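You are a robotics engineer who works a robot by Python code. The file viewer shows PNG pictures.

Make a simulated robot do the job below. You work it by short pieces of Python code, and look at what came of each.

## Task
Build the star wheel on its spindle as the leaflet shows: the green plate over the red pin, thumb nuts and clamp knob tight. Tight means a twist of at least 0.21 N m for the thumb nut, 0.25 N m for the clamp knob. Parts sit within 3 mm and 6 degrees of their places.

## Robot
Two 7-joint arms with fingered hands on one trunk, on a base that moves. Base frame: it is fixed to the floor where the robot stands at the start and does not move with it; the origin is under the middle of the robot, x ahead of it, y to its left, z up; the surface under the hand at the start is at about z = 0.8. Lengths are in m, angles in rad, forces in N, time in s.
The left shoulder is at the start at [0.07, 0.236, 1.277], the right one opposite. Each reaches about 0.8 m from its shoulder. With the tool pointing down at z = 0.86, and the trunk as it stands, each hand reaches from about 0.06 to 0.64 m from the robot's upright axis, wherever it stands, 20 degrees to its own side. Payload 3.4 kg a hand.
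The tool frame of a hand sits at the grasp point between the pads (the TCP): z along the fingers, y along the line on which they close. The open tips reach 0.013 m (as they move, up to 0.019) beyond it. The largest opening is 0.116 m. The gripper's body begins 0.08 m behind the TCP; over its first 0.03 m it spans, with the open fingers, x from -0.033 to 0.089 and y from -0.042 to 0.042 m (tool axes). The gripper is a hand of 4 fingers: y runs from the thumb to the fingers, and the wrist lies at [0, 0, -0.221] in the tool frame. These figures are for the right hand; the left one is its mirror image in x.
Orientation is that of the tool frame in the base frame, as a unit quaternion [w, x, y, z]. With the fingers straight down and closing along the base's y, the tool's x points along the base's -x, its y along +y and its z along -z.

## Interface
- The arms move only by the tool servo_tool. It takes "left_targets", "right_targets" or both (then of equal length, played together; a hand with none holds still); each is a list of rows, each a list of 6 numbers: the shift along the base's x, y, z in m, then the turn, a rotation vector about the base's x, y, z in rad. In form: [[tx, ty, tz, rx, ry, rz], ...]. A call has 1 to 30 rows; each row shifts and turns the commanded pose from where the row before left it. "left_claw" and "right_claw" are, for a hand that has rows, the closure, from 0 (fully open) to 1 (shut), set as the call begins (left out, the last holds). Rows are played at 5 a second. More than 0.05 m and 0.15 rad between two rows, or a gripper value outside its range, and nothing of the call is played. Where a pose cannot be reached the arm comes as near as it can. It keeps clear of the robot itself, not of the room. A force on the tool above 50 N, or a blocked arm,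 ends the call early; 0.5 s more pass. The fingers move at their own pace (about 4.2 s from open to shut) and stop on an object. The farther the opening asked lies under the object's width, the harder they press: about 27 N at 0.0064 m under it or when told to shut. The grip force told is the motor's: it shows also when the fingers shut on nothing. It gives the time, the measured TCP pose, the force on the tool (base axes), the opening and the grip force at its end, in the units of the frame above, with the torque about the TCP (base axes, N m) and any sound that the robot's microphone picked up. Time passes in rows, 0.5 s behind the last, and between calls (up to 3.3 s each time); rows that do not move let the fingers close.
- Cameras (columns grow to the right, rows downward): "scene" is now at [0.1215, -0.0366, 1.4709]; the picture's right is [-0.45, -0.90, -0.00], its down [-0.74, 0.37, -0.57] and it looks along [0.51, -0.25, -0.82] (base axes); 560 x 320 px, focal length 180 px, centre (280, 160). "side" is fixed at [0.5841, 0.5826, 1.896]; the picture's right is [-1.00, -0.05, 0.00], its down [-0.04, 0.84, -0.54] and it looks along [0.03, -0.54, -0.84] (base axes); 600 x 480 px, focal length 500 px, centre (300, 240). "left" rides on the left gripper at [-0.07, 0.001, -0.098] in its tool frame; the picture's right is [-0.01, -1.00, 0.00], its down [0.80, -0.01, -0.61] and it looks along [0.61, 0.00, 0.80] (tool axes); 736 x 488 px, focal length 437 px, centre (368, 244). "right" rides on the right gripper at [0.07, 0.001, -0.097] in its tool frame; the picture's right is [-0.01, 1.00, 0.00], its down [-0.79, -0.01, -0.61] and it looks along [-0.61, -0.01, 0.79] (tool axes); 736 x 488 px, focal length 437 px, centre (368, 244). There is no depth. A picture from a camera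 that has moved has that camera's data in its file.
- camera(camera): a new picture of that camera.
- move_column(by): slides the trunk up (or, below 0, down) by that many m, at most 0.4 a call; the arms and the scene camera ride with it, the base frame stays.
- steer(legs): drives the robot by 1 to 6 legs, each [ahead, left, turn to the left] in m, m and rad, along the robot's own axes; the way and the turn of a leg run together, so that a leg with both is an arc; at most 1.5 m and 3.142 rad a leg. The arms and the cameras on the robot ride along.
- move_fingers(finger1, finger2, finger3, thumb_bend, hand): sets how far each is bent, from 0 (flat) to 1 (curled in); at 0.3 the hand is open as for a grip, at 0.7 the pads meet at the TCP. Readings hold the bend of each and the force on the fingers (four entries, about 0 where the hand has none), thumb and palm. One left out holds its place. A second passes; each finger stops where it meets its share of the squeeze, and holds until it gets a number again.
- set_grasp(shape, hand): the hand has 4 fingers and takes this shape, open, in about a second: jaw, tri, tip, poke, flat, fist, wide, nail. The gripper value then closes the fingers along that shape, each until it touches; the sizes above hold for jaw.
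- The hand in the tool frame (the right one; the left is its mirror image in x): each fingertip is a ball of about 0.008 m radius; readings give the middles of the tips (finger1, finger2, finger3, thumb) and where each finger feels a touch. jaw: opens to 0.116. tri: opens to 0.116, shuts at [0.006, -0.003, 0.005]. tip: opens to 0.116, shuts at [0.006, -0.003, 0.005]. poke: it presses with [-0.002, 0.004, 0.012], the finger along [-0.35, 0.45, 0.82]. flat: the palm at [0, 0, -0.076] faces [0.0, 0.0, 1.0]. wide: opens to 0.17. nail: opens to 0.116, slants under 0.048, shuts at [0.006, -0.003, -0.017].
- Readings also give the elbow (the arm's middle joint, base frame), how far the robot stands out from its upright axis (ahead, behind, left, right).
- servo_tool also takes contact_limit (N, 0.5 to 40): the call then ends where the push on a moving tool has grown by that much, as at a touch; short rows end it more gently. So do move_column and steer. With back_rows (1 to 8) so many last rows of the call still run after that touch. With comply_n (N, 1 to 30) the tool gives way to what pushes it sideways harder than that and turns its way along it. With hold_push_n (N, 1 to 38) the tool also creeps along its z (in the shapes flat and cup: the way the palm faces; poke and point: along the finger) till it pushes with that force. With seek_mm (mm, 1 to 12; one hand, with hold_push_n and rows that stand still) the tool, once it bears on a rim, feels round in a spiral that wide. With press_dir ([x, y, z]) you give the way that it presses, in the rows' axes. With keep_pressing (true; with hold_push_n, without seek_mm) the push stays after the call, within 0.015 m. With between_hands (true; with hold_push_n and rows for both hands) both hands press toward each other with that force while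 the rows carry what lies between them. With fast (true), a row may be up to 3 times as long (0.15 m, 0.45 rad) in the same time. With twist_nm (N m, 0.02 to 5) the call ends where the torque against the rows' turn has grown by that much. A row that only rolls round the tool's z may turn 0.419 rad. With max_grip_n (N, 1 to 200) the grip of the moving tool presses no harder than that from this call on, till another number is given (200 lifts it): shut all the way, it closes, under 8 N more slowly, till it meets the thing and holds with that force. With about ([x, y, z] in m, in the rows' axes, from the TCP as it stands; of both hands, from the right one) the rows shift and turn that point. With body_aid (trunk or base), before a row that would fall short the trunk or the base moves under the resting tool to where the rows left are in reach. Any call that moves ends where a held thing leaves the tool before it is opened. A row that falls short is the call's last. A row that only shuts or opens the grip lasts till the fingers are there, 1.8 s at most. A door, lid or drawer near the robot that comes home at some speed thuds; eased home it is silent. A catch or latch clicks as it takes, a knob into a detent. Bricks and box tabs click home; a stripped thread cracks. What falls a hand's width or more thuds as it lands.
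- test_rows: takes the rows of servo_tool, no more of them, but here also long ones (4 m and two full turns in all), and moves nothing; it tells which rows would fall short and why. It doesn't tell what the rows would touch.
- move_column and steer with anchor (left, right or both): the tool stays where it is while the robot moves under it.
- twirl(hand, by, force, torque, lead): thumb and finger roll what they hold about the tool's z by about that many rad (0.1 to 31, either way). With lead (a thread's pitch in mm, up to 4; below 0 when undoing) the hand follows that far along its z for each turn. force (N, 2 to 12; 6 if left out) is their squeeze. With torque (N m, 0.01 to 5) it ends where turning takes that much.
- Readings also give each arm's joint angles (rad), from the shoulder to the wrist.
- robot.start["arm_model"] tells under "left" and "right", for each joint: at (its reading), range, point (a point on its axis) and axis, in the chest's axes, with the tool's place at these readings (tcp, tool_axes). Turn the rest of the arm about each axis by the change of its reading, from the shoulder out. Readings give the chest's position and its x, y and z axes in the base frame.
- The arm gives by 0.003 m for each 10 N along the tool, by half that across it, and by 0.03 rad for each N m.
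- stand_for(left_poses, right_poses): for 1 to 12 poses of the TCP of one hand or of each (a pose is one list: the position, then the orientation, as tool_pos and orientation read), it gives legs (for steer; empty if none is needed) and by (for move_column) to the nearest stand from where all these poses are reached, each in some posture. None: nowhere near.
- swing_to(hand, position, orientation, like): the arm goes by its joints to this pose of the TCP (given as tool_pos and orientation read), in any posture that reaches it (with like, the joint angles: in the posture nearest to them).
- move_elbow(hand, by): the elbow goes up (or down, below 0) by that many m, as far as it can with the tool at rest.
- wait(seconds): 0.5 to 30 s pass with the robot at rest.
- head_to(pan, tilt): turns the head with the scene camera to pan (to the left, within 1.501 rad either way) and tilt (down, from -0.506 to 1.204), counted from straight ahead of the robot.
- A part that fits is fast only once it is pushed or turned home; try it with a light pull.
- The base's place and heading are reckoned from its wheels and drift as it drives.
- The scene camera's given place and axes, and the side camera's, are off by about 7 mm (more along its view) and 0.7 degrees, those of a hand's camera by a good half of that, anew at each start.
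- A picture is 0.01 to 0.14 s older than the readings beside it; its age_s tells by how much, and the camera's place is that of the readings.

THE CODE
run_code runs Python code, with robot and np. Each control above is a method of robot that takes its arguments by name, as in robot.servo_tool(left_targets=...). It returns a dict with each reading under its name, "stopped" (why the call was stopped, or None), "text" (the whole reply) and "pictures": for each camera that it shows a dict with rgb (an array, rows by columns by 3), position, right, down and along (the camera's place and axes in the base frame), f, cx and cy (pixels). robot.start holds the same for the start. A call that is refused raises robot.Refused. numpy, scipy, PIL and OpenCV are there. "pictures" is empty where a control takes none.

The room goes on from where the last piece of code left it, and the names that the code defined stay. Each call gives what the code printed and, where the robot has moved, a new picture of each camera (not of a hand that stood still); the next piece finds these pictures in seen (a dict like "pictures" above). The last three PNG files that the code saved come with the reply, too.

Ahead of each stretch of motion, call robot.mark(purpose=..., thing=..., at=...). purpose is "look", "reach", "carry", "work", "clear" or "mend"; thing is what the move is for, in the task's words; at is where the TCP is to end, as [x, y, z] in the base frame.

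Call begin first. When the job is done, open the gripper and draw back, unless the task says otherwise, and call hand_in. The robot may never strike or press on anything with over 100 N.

Request:
begin()

```text
The code runs in /workdir/runs/start0.
clock: 0.0
left_tool_pos: [0.4097, -0.0466, 1.249]
left_orientation: [-0.001, 0.0, 1.0, 0.0]
left_ft_force: [-0.3, 0.3, 0.6]
left_ft_torque: [-0.02, -0.02, -0.03]
left_gripper_width: 0.1159
left_grasp_force: 0.0
left_shape: jaw
left_bend: [0.3, 0.3, 0.3, 0.3]
left_finger forces: [0.0, 0.1, 0.0, 0.0, 0.1, 0.0]
left_fingertips: [[-0.0191, 0.066, 0.0049], [0.0194, 0.0667, 0.0053], [0.0183, -0.0657, 0.0054], [-0.0195, -0.0662, 0.0052]]
left_joint angles: [1.936, 0.099, -1.381, 1.4, -1.239, 1.841, -0.19]
left_elbow: [0.3247, 0.2345, 1.3835]
right_tool_pos: [0.344, -0.4575, 1.1702]
right_orientation: [-0.001, -0.001, 1.0, 0.001]
right_ft_force: [0.3, 0.1, 0.0]
right_ft_torque: [0.0, 0.01, 0.02]
right_gripper_width: 0.1159
right_grasp_force: 0.1
right_shape: jaw
right_bend: [0.3, 0.3, 0.3, 0.3]
right_finger forces: [0.0, 0.0, 0.0, 0.0, 0.1, 0.1]
right_fingertips: [[0.0188, 0.0658, 0.0056], [-0.0197, 0.0666, 0.0049], [-0.0195, -0.0656, 0.0052], [0.019, -0.0661, 0.0051]]
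right_joint angles: [0.813, 1.836, -0.565, 1.97, 1.845, -1.738, -1.319]
right_elbow: [0.0433, -0.5059, 1.3333]
trunk travel left (down, up): [-0.784, 0.156]
robot x, y, heading: [-0.0016, 0.0001, 0.001]
stands out: [0.505, 0.263, 0.298, 0.57]
chest position: [0.0029, -0.0024, 1.2775]
chest axes: [[1.0, 0.0, -0.0021], [0.0, 1.0, 0.0018], [0.0021, -0.0018, 1.0]]
head pan, tilt: [-0.463, 0.967]
at 0 s; pictures: scene, right, left, side
```

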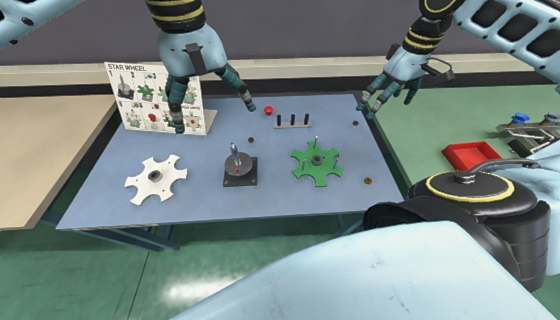

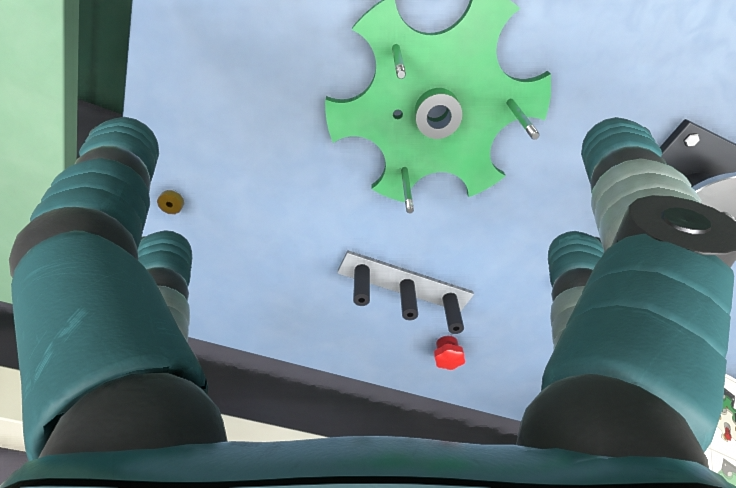

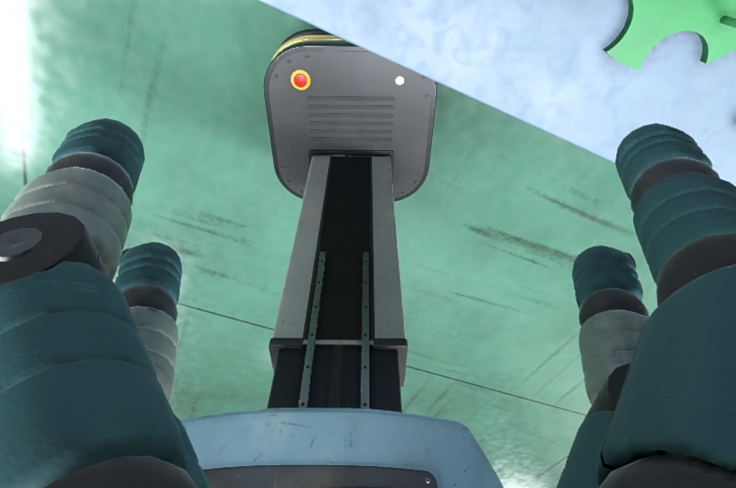

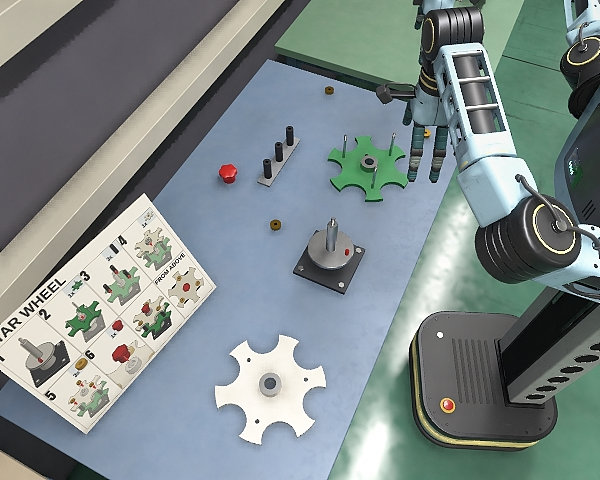

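```python
from PIL import Image
import cv2, json
print(robot.start.keys())
P=robot.start['pictures']
for k,v in P.items():
    print(k,{a:(b if a!='rgb' else b.shape) for a,b in v.items()})
def crop(img,box,s,name):
    x0,y0,x1,y1=box
    im=Image.fromarray(np.asarray(img).astype(np.uint8)).crop(box).resize((int((x1-x0)*s),int((y1-y0)*s)),Image.LANCZOS)
    im.save(name)
crop(P['side']['rgb'],(0,180,230,440),5,'a.png')
crop(P['scene']['rgb'],(95,55,225,145),9,'b.png')
print(robot.start['arm_model'])
```

```text
dict_keys(['stopped', 'text', 'clock', 'left_tool_pos', 'left_orientation', 'left_ft_force', 'left_ft_torque', 'left_gripper_width', 'left_grasp_force', 'left_shape', 'left_bend', 'left_finger forces', 'left_fingertips', 'left_joint angles', 'left_elbow', 'right_tool_pos', 'right_orientation', 'right_ft_force', 'right_ft_torque', 'right_gripper_width', 'right_grasp_force', 'right_shape', 'right_bend', 'right_finger forces', 'right_fingertips', 'right_joint angles', 'right_elbow', 'trunk travel left (down, up)', 'robot x, y, heading', 'stands out', 'chest position', 'chest axes', 'head pan, tilt', 'pictures', 'arm_model'])
scene {'position': array([ 0.1215, -0.0366,  1.4709]), 'right': array([-4.455e-01, -8.953e-01, -7.000e-04]), 'down': array([-0.7382,  0.3678, -0.5655]), 'along': array([ 0.5065, -0.2515, -0.8247]), 'f': 179.6, 'cx': 280.0, 'cy': 160.0, 'age_s': 0.088, 'rgb': (320, 560, 3)}
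right {'position': array([ 0.2731, -0.459 ,  1.2689]), 'right': array([0.0071, 1.    , 0.0021]), 'down': array([ 0.7957, -0.0068,  0.6057]), 'along': array([ 0.6057, -0.0026, -0.7957]), 'f': 436.9, 'cx': 368.0, 'cy': 244.0, 'age_s': 0.106, 'rgb': (488, 736, 3)}
left {'position': array([ 0.4795, -0.0445,  1.3463]), 'right': array([ 8.9e-03, -1.0e+00,  1.0e-04]), 'down': array([-0.7939, -0.0069,  0.608 ]), 'along': array([-0.608 , -0.0054, -0.7939]), 'f': 436.9, 'cx': 368.0, 'cy': 244.0, 'age_s': 0.098, 'rgb': (488, 736, 3)}
side {'position': array([0.5841, 0.5826, 1.896 ]), 'right': array([-0.9989, -0.0465,  0.    ]), 'down': array([-0.039 ,  0.8382, -0.5439]), 'along': array([ 0.0253, -0.5433, -0.8391]), 'f': 500.1, 'cx': 300.0, 'cy': 240.0, 'age_s': 0.087, 'rgb': (480, 600, 3)}
{'left': {'at': [1.9354, 0.10001, -1.3809, 1.40045, -1.23971, 1.84115, -0.18989], 'range': [[-1.15192, 2.96706], [-0.40143, 2.56563], [-2.56563, 2.56563], [0.03491, 2.51327], [-2.86234, 2.86234], [-2.00713, 2.00713], [-3.00197, 3.00197]], 'point': [[0.0673, 0.1715, -0.0001], [0.0673, 0.2384, -0.0002], [0.1435, 0.2466, 0.0291], [0.322, 0.2379, 0.1035], [0.3657, 0.1536, 0.1388], [0.4031, -0.0415, 0.1946], [0.4033, -0.0417, 0.1396]], 'axis': [[0.0, -1.0, 0.0018], [-0.3586, 0.0017, 0.9335], [-0.9288, -0.1005, -0.3566], [0.3697, -0.1894, -0.9096], [-0.181, 0.9456, -0.2704], [0.982, 0.1887, 0.0025], [-0.0031, 0.0029, 1.0]], 'slides': [False, False, False, False, False, False, False], 'tcp': [0.4038, -0.0422, -0.0268], 'tool_axes': [[-1.0, 0.0001, -0.0031], [0.0001, 1.0, -0.0029], [0.0031, -0.0029, -1.0]]}, 'right': {'at': [0.81402, 1.83678, -0.56618, 1.971, 1.84394, -1.73852, -1.3186], 'range': [[-1.15192, 2.96706], [-0.40143, 2.56563], [-2.56563, 2.56563], [0.03491, 2.51327], [-2.86234, 2.86234], [-2.00713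, 2.00713], [-3.00197, 3.00197]], 'point': [[0.0673, -0.1669, 0.0005], [0.0673, -0.2338, 0.0007], [0.0516, -0.3129, 0.0156], [0.0423, -0.5016, 0.0579], [0.1406, -0.5047, 0.082], [0.3375, -0.4539, 0.1169], [0.3377, -0.454, 0.0619]], 'axis': [[0.0, -1.0, 0.0018], [-0.685, -0.0013, -0.7285], [-0.1915, -0.9645, 0.1818], [-0.2259, 0.2236, 0.9482], [0.9543, 0.2463, 0.1693], [0.2494, -0.9684, 0.0032], [0.0031, -0.0025, -1.0]], 'slides': [False, False, False, False, False, False, False], 'tcp': [0.3382, -0.4545, -0.1045], 'tool_axes': [[-1.0, 0.0001, -0.0031], [0.0001, 1.0, -0.0025], [0.0031, -0.0025, -1.0]]}}
at 0 s; pictures: a.png, b.png
```

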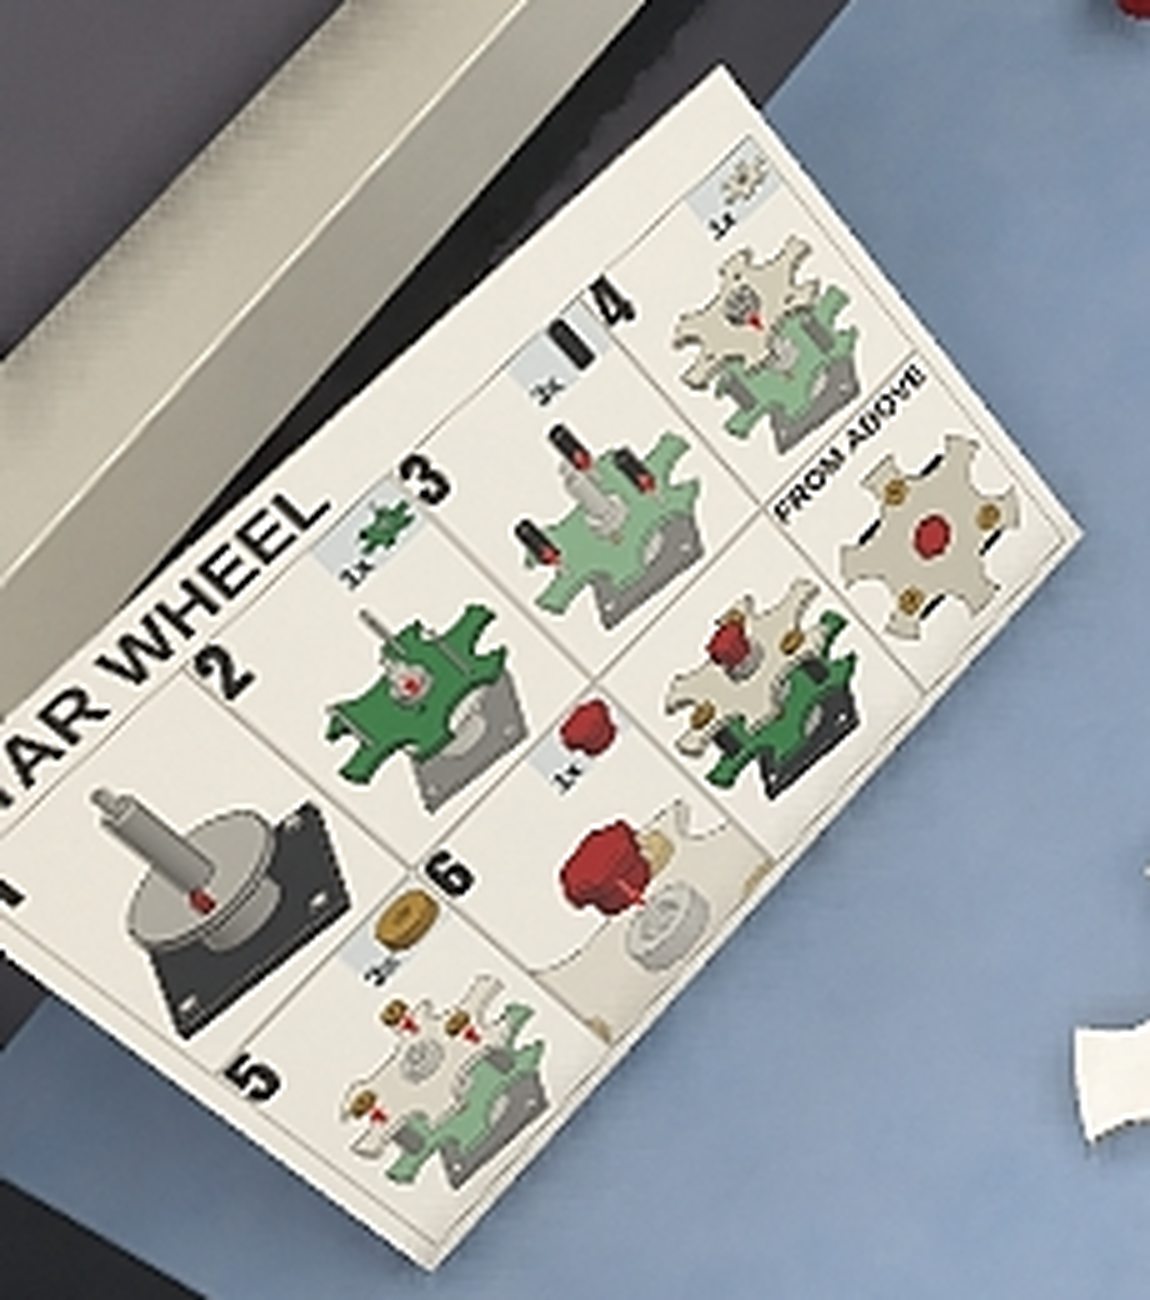

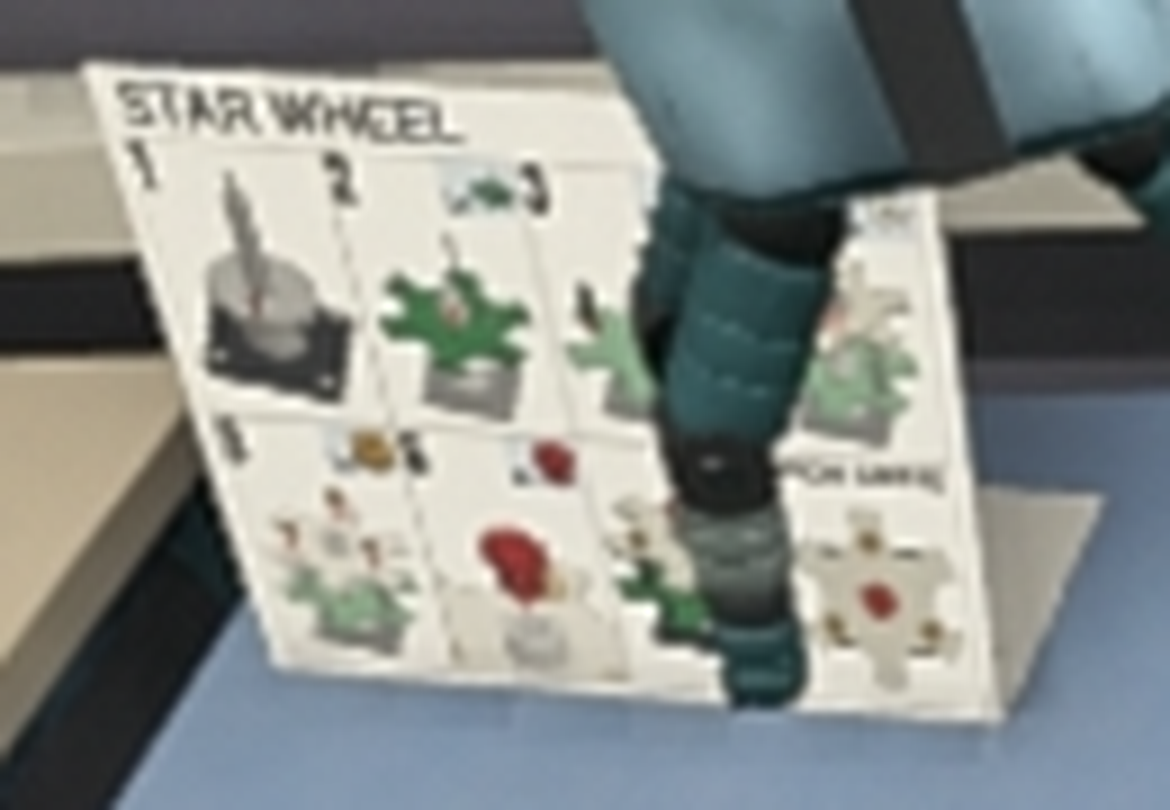

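```python
def cam(name,n=1):
    ims=[]
    for i in range(n):
        r=robot.camera(camera=name)
        p=r['pictures'][name]
        ims.append(p['rgb'].astype(float))
    p=dict(p); p['rgb']=np.clip(np.mean(ims,0),0,255).round().astype(np.uint8)
    return p
S0=cam('side',6); R0=cam('right',4); C0=cam('scene',6)
src=np.float32([[-75,296],[144.5,193],[216.5,286.5],[86,434]])
# leaflet rectification
src=np.float32([[144.5,193],[216.5,286.5],[86,434],[-40,335]])
dst=np.float32([[1400,0],[1400,900],[0,900],[0,0]])
H=cv2.getPerspectiveTransform(src,dst)
Image.fromarray(cv2.warpPerspective(S0['rgb'],H,(1400,900),flags=cv2.INTER_CUBIC)).save('a.png')
crop(S0['rgb'],(200,70,450,310),5,'b.png')
crop(S0['rgb'],(200,320,340,460),7,'c.png')
```

```text
at 0 s; pictures: a.png, b.png, c.png
```

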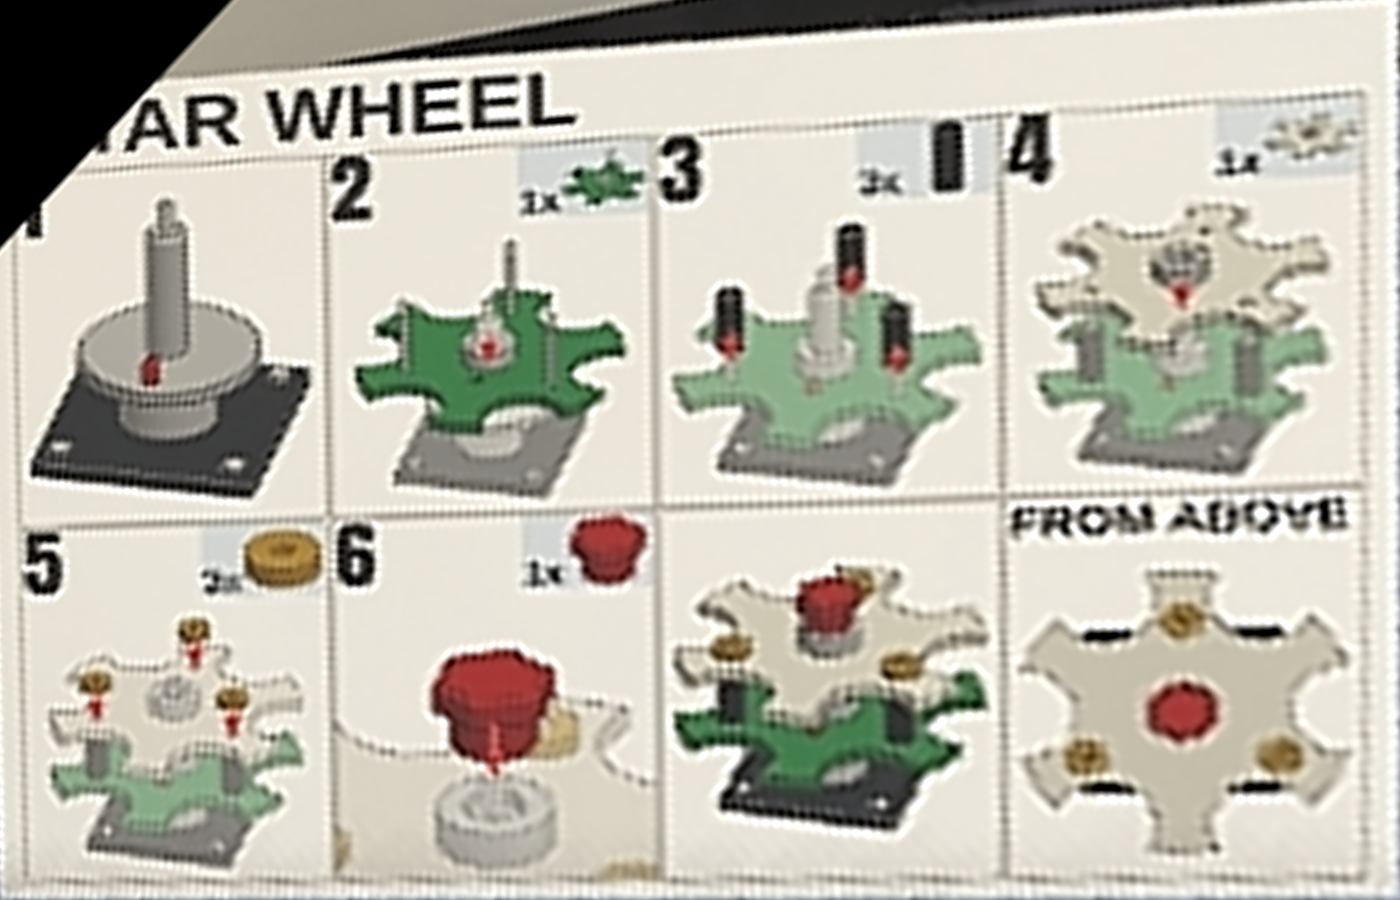

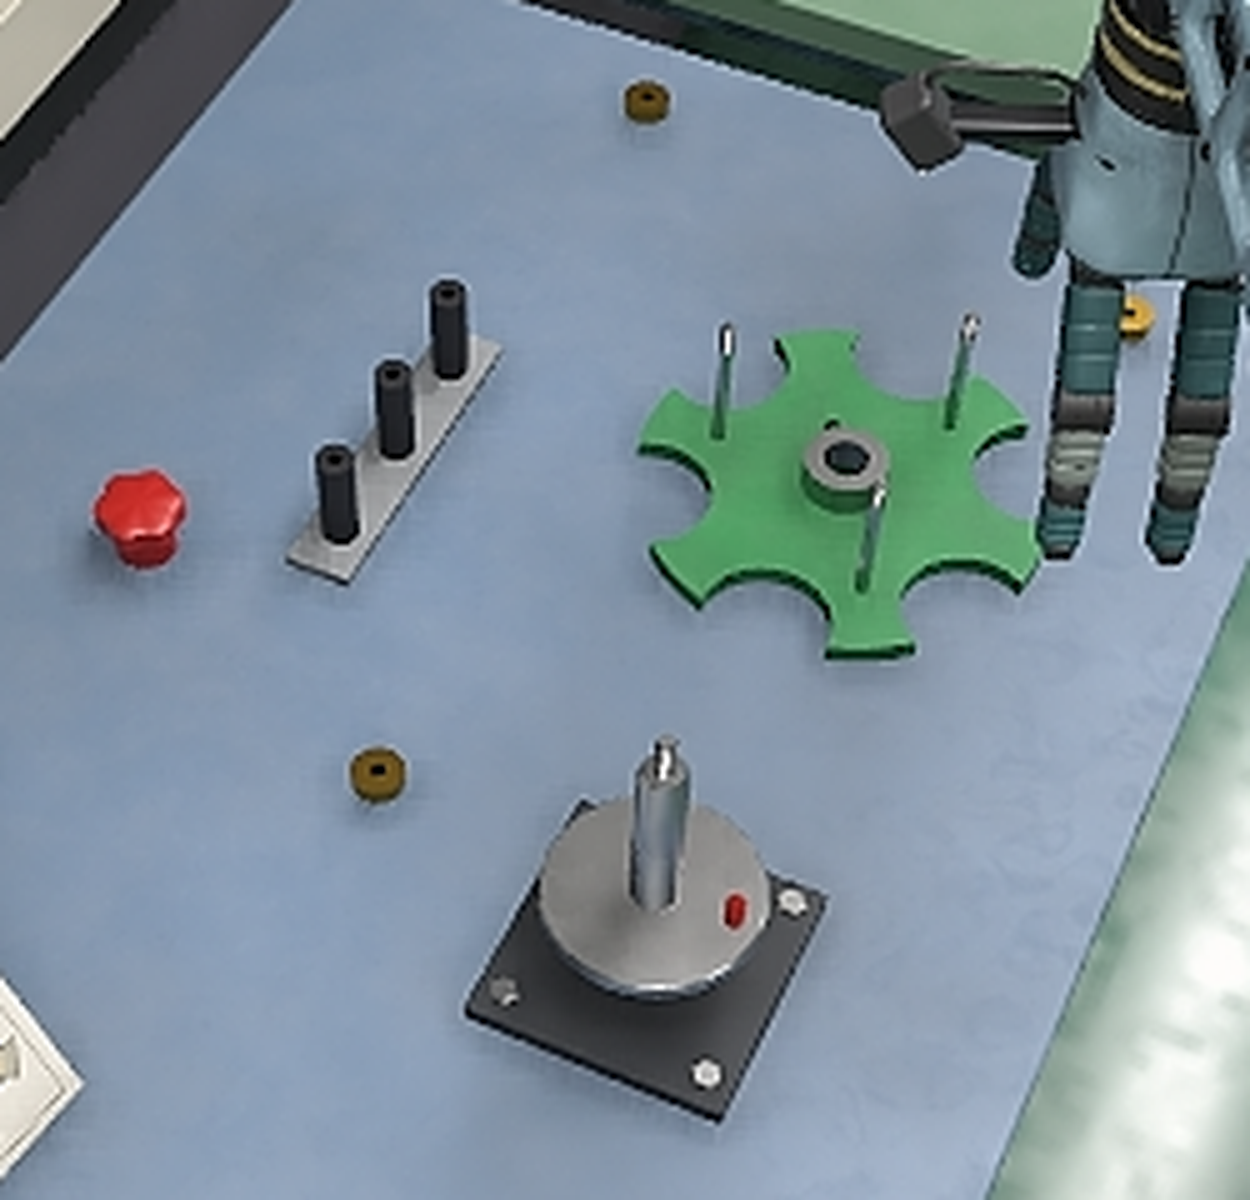

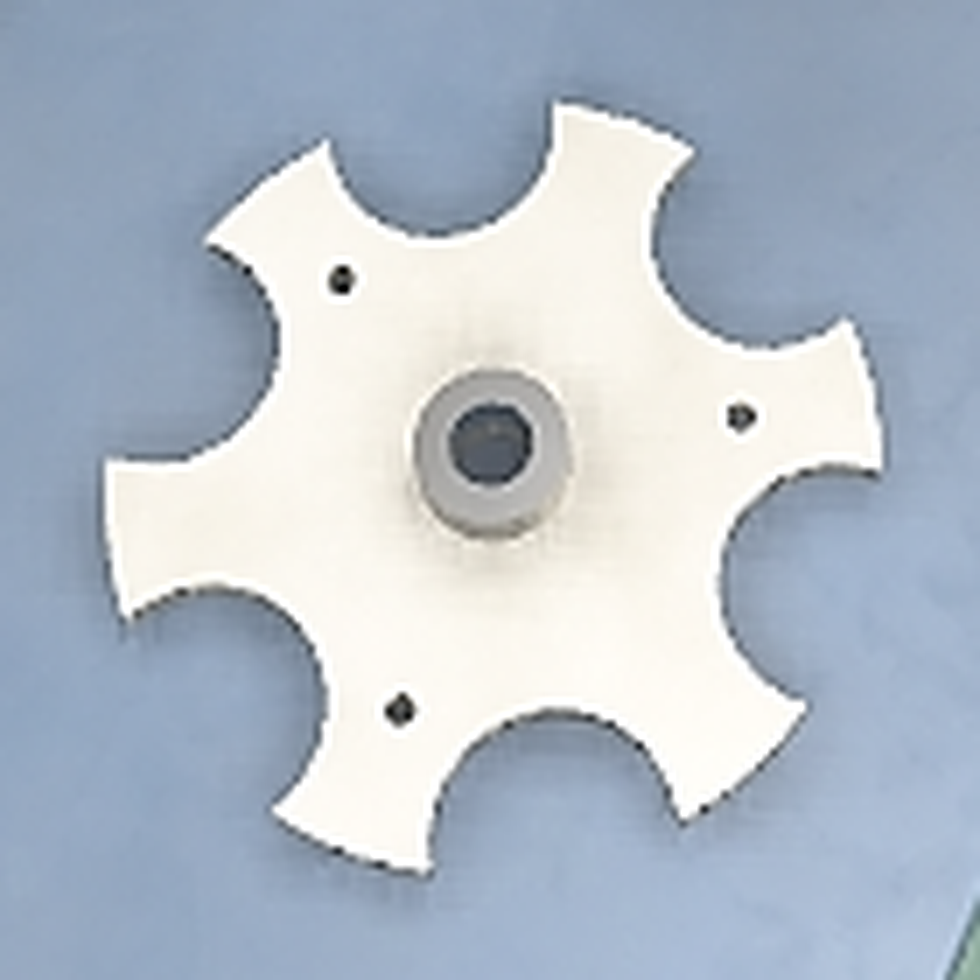

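```python
crop(R0['rgb'],(310,0,570,230),5,'a.png')
crop(R0['rgb'],(320,230,500,390),6,'b.png')
crop(C0['rgb'],(110,90,390,220),5,'c.png')
```

```text
at 0 s; pictures: a.png, b.png, c.png
```

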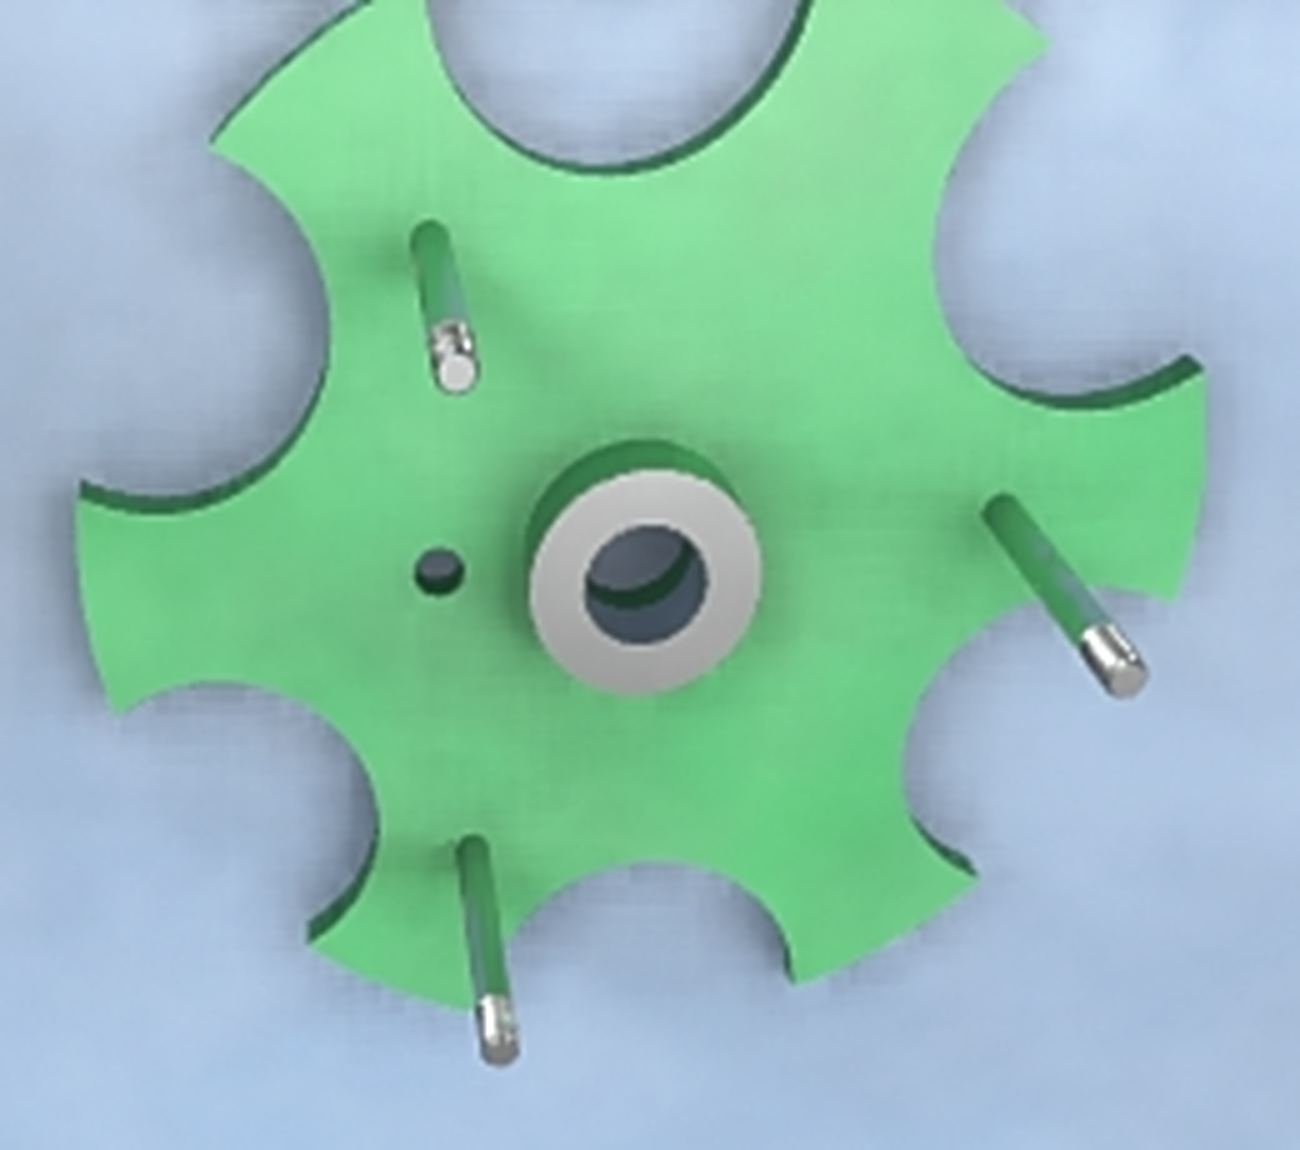

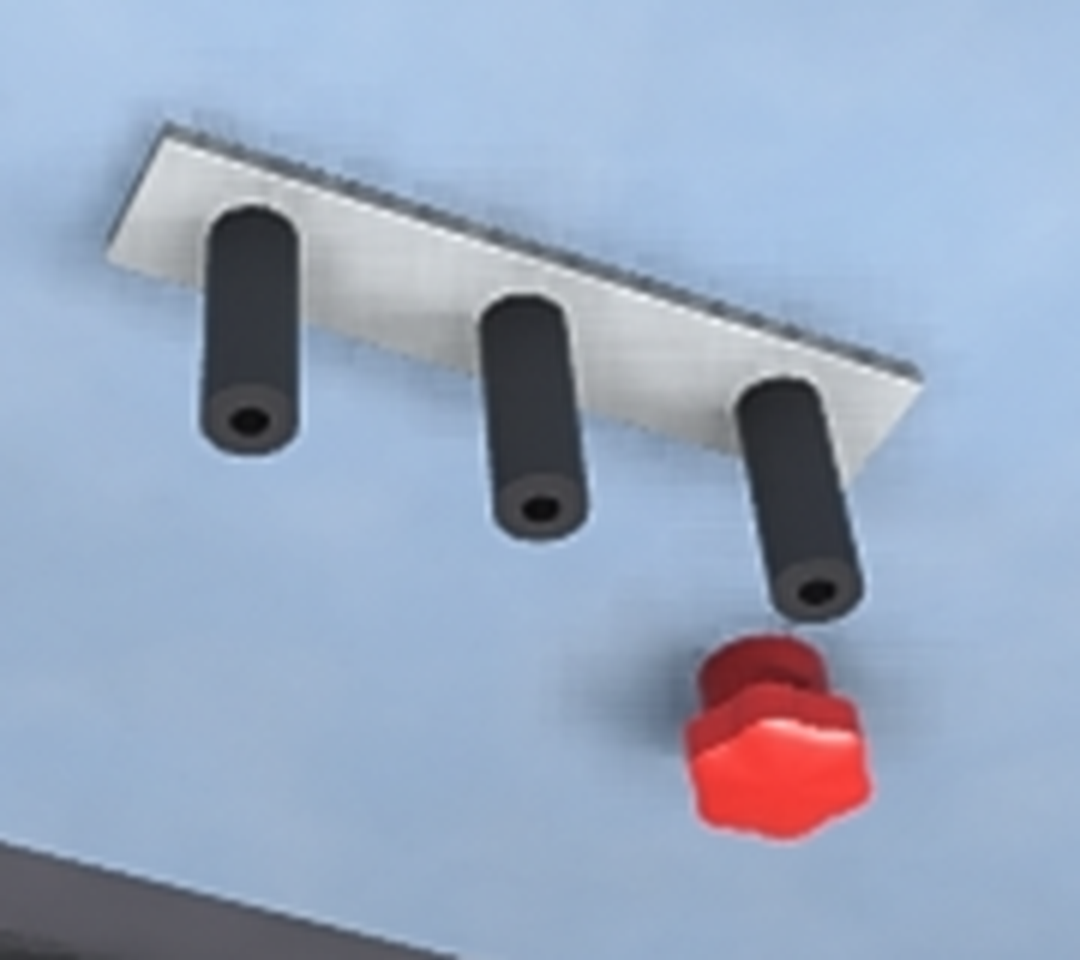

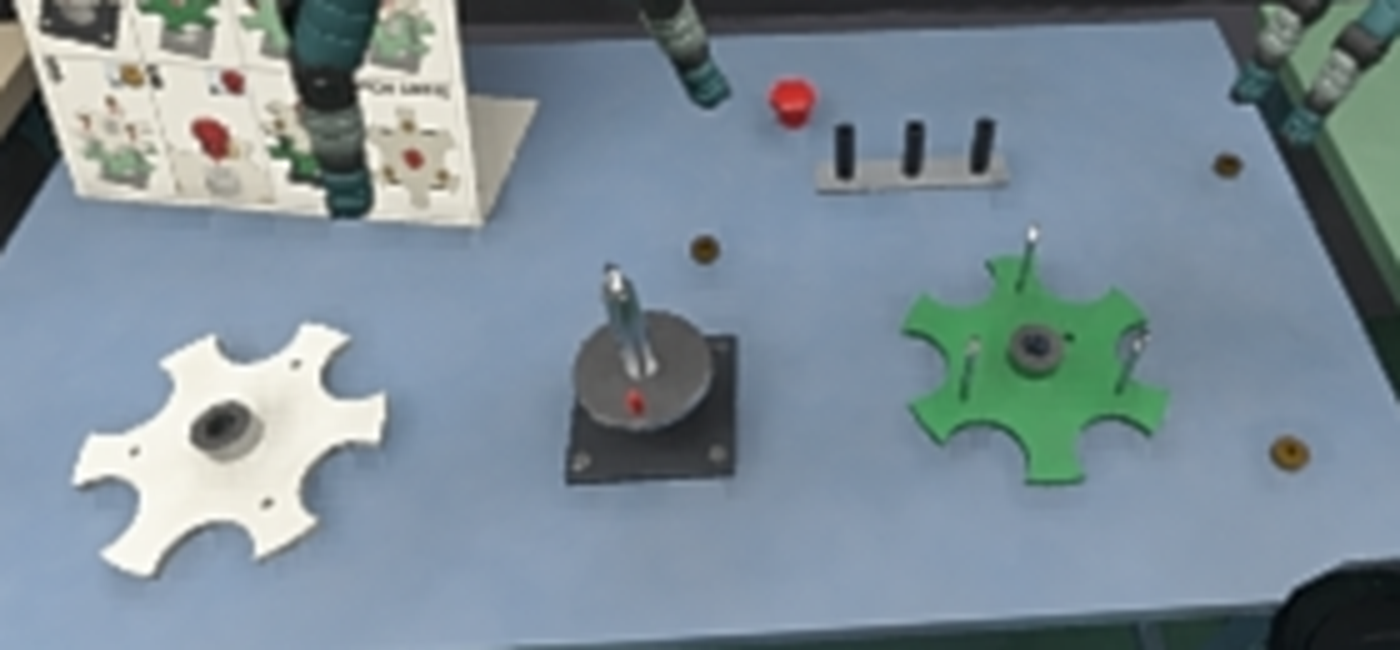

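```python
from scipy.spatial.transform import Rotation as Rot
from scipy.optimize import least_squares
def Rc(p): 
    M=np.array([p['right'],p['down'],p['along']],float).T
    u,_,vt=np.linalg.svd(M); return u@vt
def proj(p,X):
    X=np.atleast_2d(X); q=(X-np.array(p['position']))@Rc(p)
    return np.c_[p['cx']+p['f']*q[:,0]/q[:,2],p['cy']+p['f']*q[:,1]/q[:,2]]
def ray(p,uv):
    d=Rc(p)@np.array([(uv[0]-p['cx'])/p['f'],(uv[1]-p['cy'])/p['f'],1.]); return d/np.linalg.norm(d)
def onz(p,uv,z):
    d=ray(p,uv); o=np.array(p['position']); return o+d*(z-o[2])/d[2]
def adj(p,c):
    R=Rc(p); q=dict(p); q['position']=np.array(p['position'])+R@c[:3]
    R2=R@Rot.from_rotvec(c[3:6]).as_matrix(); q['right'],q['down'],q['along']=R2.T; return q
def tri(obs):
    A=np.zeros((3,3));b=np.zeros(3)
    for p,uv in obs:
        d=ray(p,uv);M=np.eye(3)-np.outer(d,d);A+=M;b+=M@np.array(p['position'])
    return np.linalg.solve(A,b)
sb=lambda x,y:('S',(200+x/5,70+y/5)); sc=lambda x,y:('S',(200+x/7,320+y/7))
ra=lambda x,y:('R',(310+x/5,y/5)); rb=lambda x,y:('R',(320+x/6,230+y/6)); cc=lambda x,y:('C',(110+x/5,90+y/5))
OB={'ghub':[sb(846,458),ra(646,583),cc(1037,346)],
'ghole':[ra(439,572),cc(1069,337)],
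'At':[sb(727,328),ra(499,1049),cc(1033,231)],'Ab':[sb(718,435),ra(471,848),cc(1020,289)],
'Bt':[sb(971,320),ra(457,373),cc(1143,337)],'Bb':[sb(951,427),ra(428,235),cc(1120,390)],
'Ct':[sb(880,488),ra(1127,677),cc(974,343)],'Cb':[sb(862,589),ra(1000,508),cc(964,398)],
'sp1':[sb(448,291),rb(249,420),cc(986,123)],'sp2':[sb(393,372),rb(540,508),cc(915,126)],'sp3':[sb(335,457),rb(816,591),cc(845,129)],
'knob':[sb(140,503),rb(780,778),cc(793,96)],
'n1':[sb(647,97),('R',(169.8,204.5)),cc(1228,163)],'n2':[sb(378,769),cc(705,247)],'n3':[sb(1130,313),cc(1291,451)],
'spin':[sb(666,742),cc(610,270)],'pin':[sb(736,900),cc(635,398)],
'bolt1':[sb(706,1073),cc(581,461)],'bolt2':[sb(792,901),cc(717,453),('R',(692.5,140.8))],
'bc1':[sb(720,1113),cc(567,481)],'bc2':[sb(828,897),cc(735,472)],'bc3':[sb(583,800),cc(736,337)],
't1':[sb(501,346),rb(168,136),cc(1008,181)],'t2':[sb(345,579),rb(922,378),cc(816,190)],
'whub':[sc(490,443),cc(220,425)],'wh1':[sc(342,279),cc(295,364)],'wh2':[sc(740,416),cc(266,503)],'wh3':[sc(399,709),cc(134,451)],
'g1':[sb(777,335),ra(119,716),cc(1116,287)],'g2':[sb(860,330),ra(78,497),cc(1148,320)],
'g3':[sb(914,644),ra(1205,372),cc(908,403)],'g4':[sb(826,650),ra(1175,601),],
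'g5':[sb(700,598),ra(978,877),cc(902,328)],'g6':[sb(650,541),ra(795,985),cc(921,292)],
'g7':[sb(673,389),ra(309,944)],'g8':[sb(981,377),ra(212,146),cc(1169,394)],
}
OB['g3']=[sb(914,644),ra(1205,372),cc(941,443)]; OB['g4'].append(cc(908,403))
CAM={'S':S0,'R':R0,'C':C0}
names=list(OB)
X0=np.array([tri([(CAM[c],uv) for c,uv in OB[n]]) for n in names])
def res(x):
    cs={k:adj(CAM[k],x[6*i:6*i+6]) for i,k in enumerate('SRC')}
    X=x[18:].reshape(-1,3); r=[]
    for n,Xi in zip(names,X):
        for c,uv in OB[n]: r+=list((proj(cs[c],Xi)[0]-uv)/0.4)
    for i,s in enumerate([1,.55,1]):
        r+=list(x[6*i:6*i+3]/(np.array([.004,.004,.007])*s))+list(x[6*i+3:6*i+6]/(0.007*s))
    return np.array(r)
sol=least_squares(res,np.r_[np.zeros(18),X0.ravel()],loss='soft_l1')
np.set_printoptions(precision=4,suppress=True,linewidth=160)
print(sol.x[:18].reshape(3,6))
CC={k:sol.x[6*i:6*i+6] for i,k in enumerate('SRC')}
PT=dict(zip(names,sol.x[18:].reshape(-1,3)))
for n,x0 in zip(names,X0):
    print(n,PT[n],x0,[np.round(proj(adj(CAM[c],CC[c]),PT[n])[0]-uv,1) for c,uv in OB[n]])
```

```text
[[-0.003  -0.0003  0.003  -0.     -0.0066 -0.0004]
 [ 0.0002 -0.0001 -0.0009 -0.0007  0.0017 -0.0009]
 [ 0.0007  0.0014 -0.0028 -0.001   0.004   0.0002]]
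ghub [ 0.4444 -0.3839  0.8249] [ 0.44   -0.381   0.8321] [array([0.3, 0.1]), array([-0.1,  0.1]), array([-0.1,  0.1])]
ghole [ 0.4487 -0.426   0.8063] [ 0.4535 -0.426   0.8013] [array([0., 0.]), array([0.1, 0.1])]
At [ 0.5173 -0.416   0.8909] [ 0.5111 -0.4121  0.897 ] [array([0. , 0.3]), array([ 0., -0.]), array([ 0.3, -0.7])]
Ab [ 0.5161 -0.416   0.8055] [ 0.5104 -0.4123  0.8137] [array([0.1, 0. ]), array([-0. ,  0.1]), array([-0.1,  0.2])]
Bt [ 0.3824 -0.4301  0.89  ] [ 0.378  -0.4261  0.897 ] [array([-0.,  0.]), array([ 0., -0.]), array([-0. , -0.2])]
Bb [ 0.3806 -0.4306  0.8042] [ 0.3769 -0.4268  0.814 ] [array([ 0.1, -0.2]), array([-0. ,  0.1]), array([-0.4,  0.9])]
Ct [ 0.437  -0.3051  0.8909] [ 0.4323 -0.3034  0.896 ] [array([-0.1, -0.2]), array([-0. , -0.1]), array([-0.3, -0.1])]
Cb [ 0.4359 -0.3062  0.8051] [ 0.4318 -0.3044  0.8116] [array([ 0.1, -0.1]), array([-0. ,  0.1]), array([-0.3,  0.3])]
sp1 [ 0.6754 -0.4683  0.8614] [ 0.6673 -0.4638  0.8692] [array([0.1, 0.1]), array([-0. ,  0.1]), array([0. , 0.2])]
sp2 [ 0.7028 -0.4036  0.8618] [ 0.695  -0.4001  0.8685] [array([-0.1, -0. ]), array([0., 0.]), array([0.2, 0.1])]
sp3 [ 0.73   -0.3389  0.8623] [ 0.7224 -0.3365  0.868 ] [array([-0.2, -0.1]), array([ 0.1, -0.1]), array([0.1, 0.1])]
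knob [ 0.8404 -0.33    0.8287] [ 0.8317 -0.3279  0.833 ] [array([-0.1, -0.2]), array([ 0.1, -0.2]), array([-0.1, -0.6])]
n1 [ 0.5633 -0.707   0.804 ] [ 0.5534 -0.693   0.8187] [array([-0.1, -0. ]), array([ 0. , -0.1]), array([ 0.1, -0.2])]
n2 [ 0.6953 -0.1691  0.8087] [ 0.6836 -0.1614  0.8242] [array([0., 0.]), array([ 0., -0.])]
n3 [ 0.2696 -0.5256  0.8056] [ 0.2657 -0.4955  0.8396] [array([-0. , -0.1]), array([-0.1,  0.1])]
spin [ 0.5507 -0.0666  0.9867] [ 0.542  -0.0622  0.9973] [array([0., 0.]), array([ 0. , -0.1])]
pin [ 0.5121 -0.0503  0.883 ] [ 0.5041 -0.0456  0.8961] [array([-0., -0.]), array([-0. ,  0.1])]
bolt1 [0.5214 0.0066 0.8138] [0.5134 0.0106 0.8272] [array([0.1, 0.1]), array([ 0.1, -0.2])]
bolt2 [ 0.4789 -0.0955  0.8119] [ 0.4749 -0.095   0.8161] [array([-0.2, -0.1]), array([0., 0.]), array([ 0. , -0.1])]
bc1 [0.5141 0.0232 0.8046] [0.5064 0.0268 0.818 ] [array([0., 0.]), array([ 0. , -0.1])]
bc2 [ 0.4593 -0.1026  0.8056] [ 0.4517 -0.096   0.8221] [array([-0., -0.]), array([-0.,  0.])]
bc3 [ 0.5863 -0.1565  0.8051] [ 0.5761 -0.1486  0.8212] [array([0.1, 0.1]), array([ 0.1, -0.2])]
t1 [ 0.6461 -0.487   0.7991] [ 0.6382 -0.4817  0.8084] [array([0.1, 0.1]), array([-0. ,  0.1]), array([0.1, 0.2])]
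t2 [ 0.7242 -0.3032  0.799 ] [ 0.7173 -0.3011  0.8054] [array([0.2, 0.4]), array([-0.1,  0.2]), array([0.3, 0.1])]
whub [0.6733 0.2603 0.8307] [0.6656 0.2606 0.8404] [array([-0.1, -0.1]), array([-0.1,  0.2])]
wh1 [0.7264 0.2044 0.8116] [0.7176 0.2053 0.8222] [array([-0. , -0.1]), array([-0. ,  0.1])]
wh2 [0.5975 0.2426 0.8121] [0.5904 0.2432 0.8221] [array([-0., -0.]), array([-0.,  0.])]
wh3 [0.6955 0.3353 0.8109] [0.688  0.3349 0.8205] [array([-0.1, -0.1]), array([-0.1,  0.2])]
g1 [ 0.4816 -0.4974  0.8062] [ 0.4746 -0.4927  0.8149] [array([-0. , -0.1]), array([-0. , -0.1]), array([-0.7, -0.4])]
g2 [ 0.432  -0.5035  0.8059] [ 0.4269 -0.4968  0.8164] [array([-0. ,  0.1]), array([0., 0.]), array([0.3, 0.1])]
g3 [ 0.4081 -0.2688  0.8041] [ 0.4044 -0.267   0.8095] [array([0.2, 0.1]), array([-0. ,  0.1]), array([ 0. , -0.1])]
g4 [ 0.4571 -0.2631  0.8038] [ 0.4522 -0.2614  0.8088] [array([-0.1, -0. ]), array([ 0. , -0.1]), array([-0.1, -0.5])]
g5 [ 0.5249 -0.2945  0.8054] [ 0.5205 -0.2928  0.8118] [array([0.4, 0.2]), array([-0.1,  0.2]), array([0. , 0.4])]
g6 [ 0.5545 -0.3341  0.8053] [ 0.5491 -0.3308  0.8121] [array([0. , 0.2]), array([0. , 0.1]), array([ 0.6, -0. ])]
g7 [ 0.5433 -0.4542  0.8027] [ 0.534  -0.4528  0.8096] [array([-0.1, -0.1]), array([ 0. , -0.1])]
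g8 [ 0.3644 -0.4732  0.8017] [ 0.3582 -0.4674  0.8114] [array([-1.2, -0.2]), array([ 0. , -0.2]), array([-0.2, -0.5])]
at 0 s; pictures: none, as the robot has not moved
```

```python
ix={n:i for i,n in enumerate(names)}
groups=[['ghole','Ab','Bb','Cb','wh1','wh2','wh3','g1','g2','g3','g4','g5','g6'],['At','Bt','Ct'],['sp1','sp2','sp3'],['n1','n2','n3'],['ghub','whub'],['bc1','bc2','bc3'],['bolt1','bolt2']]
def res2(x):
    r=list(res(x)); X=x[18:].reshape(-1,3)
    for g in groups:
        z=X[[ix[n] for n in g],2]; r+=list((z-z.mean())/0.0003)
    for a in 'ABC': r+=list((X[ix[a+'t'],:2]-X[ix[a+'b'],:2])/0.0003)
    return np.array(r)
sol=least_squares(res2,sol.x,loss='soft_l1')
CC={k:sol.x[6*i:6*i+6] for i,k in enumerate('SRC')}
print(sol.x[:18].reshape(3,6))
PT=dict(zip(names,sol.x[18:].reshape(-1,3)))
for n in names: print(n,PT[n])
Sa,Ra,Ca=[adj(CAM[k],CC[k]) for k in 'SRC']
def size(p,X,px): return px*((X-p['position'])@Rc(p))[2]/p['f']
print('hub od',size(Ra,PT['ghub'],231/5),'id',size(Ra,PT['ghub'],122/5),'pin hole',size(Ra,PT['ghole'],49/5),'stud',size(Ra,PT['Bt'],44/5))
print('spacer',size(Ra,PT['sp1'],98/6),size(Ra,PT['sp1'],38/6),'knob',size(Ra,PT['knob'],185/6),size(Ra,PT['knob']-[0,0,.03],128/6),'nut',size(Ra,PT['n1'],26),size(Sa,PT['n2'],54/5))
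print('spindle d',size(Sa,PT['spin'],53/5),'flange',size(Sa,PT['spin']-[0,0,.12],229/5), 'pin',size(Sa,PT['pin'],20/5))
# table edge
for uv in [(330,478),(396,310),(450,182),(268,60)]: print('S',onz(Sa,uv,0.798))
for uv in [(57,229),(200,220),(360,210.5)]: print('C',onz(Ca,uv,0.798))
for z in np.arange(0.85,0.885,0.005): print(z,(proj(Sa,[*PT['spin'][:2],z])[0]-[200,70])*5,(proj(Sa,[*PT['pin'][:2],z])[0]-[200,70])*5)
crop(S0['rgb'],(285,205,375,300),12,'a.png')
crop(S0['rgb'],(380,0,600,480),2.5,'b.png')
crop(C0['rgb'],(0,150,560,320),2.5,'c.png')
```

```text
[[-0.0034 -0.0015  0.0016  0.0001 -0.0063 -0.0008]
 [ 0.0002 -0.0003 -0.0012 -0.0029  0.0013 -0.0012]
 [-0.      0.0018 -0.0003  0.0005  0.0066 -0.0032]]
ghub [ 0.4444 -0.3844  0.8269]
ghole [ 0.4494 -0.4263  0.8067]
At [ 0.5166 -0.4163  0.8933]
Ab [ 0.5165 -0.4163  0.8067]
Bt [ 0.3818 -0.4306  0.8933]
Bb [ 0.3814 -0.4307  0.8067]
Ct [ 0.4364 -0.3062  0.8933]
Cb [ 0.4363 -0.3064  0.8067]
sp1 [ 0.6751 -0.4684  0.8635]
sp2 [ 0.7027 -0.4039  0.8635]
sp3 [ 0.7301 -0.3392  0.8636]
knob [ 0.8404 -0.3304  0.8305]
n1 [ 0.5628 -0.7061  0.8071]
n2 [ 0.6957 -0.1715  0.8072]
n3 [ 0.2699 -0.5264  0.8072]
spin [ 0.5506 -0.0682  0.9864]
pin [ 0.512  -0.052   0.8825]
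bolt1 [0.5212 0.0048 0.8131]
bolt2 [ 0.479  -0.0965  0.8131]
bc1 [0.5138 0.0215 0.8044]
bc2 [ 0.4592 -0.1048  0.8044]
bc3 [ 0.5864 -0.1585  0.8044]
t1 [ 0.646  -0.4871  0.801 ]
t2 [ 0.7241 -0.3037  0.8006]
whub [0.6737 0.2584 0.8269]
wh1 [0.7273 0.2021 0.8068]
wh2 [0.5977 0.2403 0.8068]
wh3 [0.696  0.3336 0.8067]
g1 [ 0.4822 -0.4977  0.8068]
g2 [ 0.4325 -0.5037  0.8068]
g3 [ 0.4081 -0.2698  0.8067]
g4 [ 0.4569 -0.2642  0.8067]
g5 [ 0.525  -0.295   0.8068]
g6 [ 0.5546 -0.3345  0.8067]
g7 [ 0.5433 -0.4544  0.8046]
g8 [ 0.3646 -0.4733  0.804 ]
hub od 0.04823783656884166 id 0.0254762600060549 pin hole 0.010660882406512005 stud 0.007361431385225843
spacer 0.021215116643989715 0.008226269719098052 knob 0.04898074840231756 0.03505240388364741 nut 0.03238950851563597 0.028616584724334388
spindle d 0.023612375063068534 flange 0.11124459716204173 pin 0.00952762266731309
S [0.5403 0.4335 0.798 ]
S [0.389 0.059 0.798]
S [ 0.2158 -0.3446  0.798 ]
S [ 0.775  -0.8557  0.798 ]
C [0.6157 0.6002 0.798 ]
C [0.4215 0.138  0.798 ]
C [ 0.1867 -0.4153  0.798 ]
0.85 [652.1673 903.6801] [730.9382 935.0422]
0.855 [652.6393 898.3088] [731.6863 929.7351]
0.86 [653.1146 892.9006] [732.4395 924.3912]
0.865 [653.5931 887.455 ] [733.198 919.01 ]
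0.87 [654.0749 881.9717] [733.9618 913.5913]
0.875 [654.5601 876.4503] [734.7309 908.1347]
0.88 [655.0487 870.8904] [735.5054 902.6396]
0.885 [655.5407 865.2916] [736.2854 897.1058]
at 0 s; pictures: a.png, b.png, c.png
```

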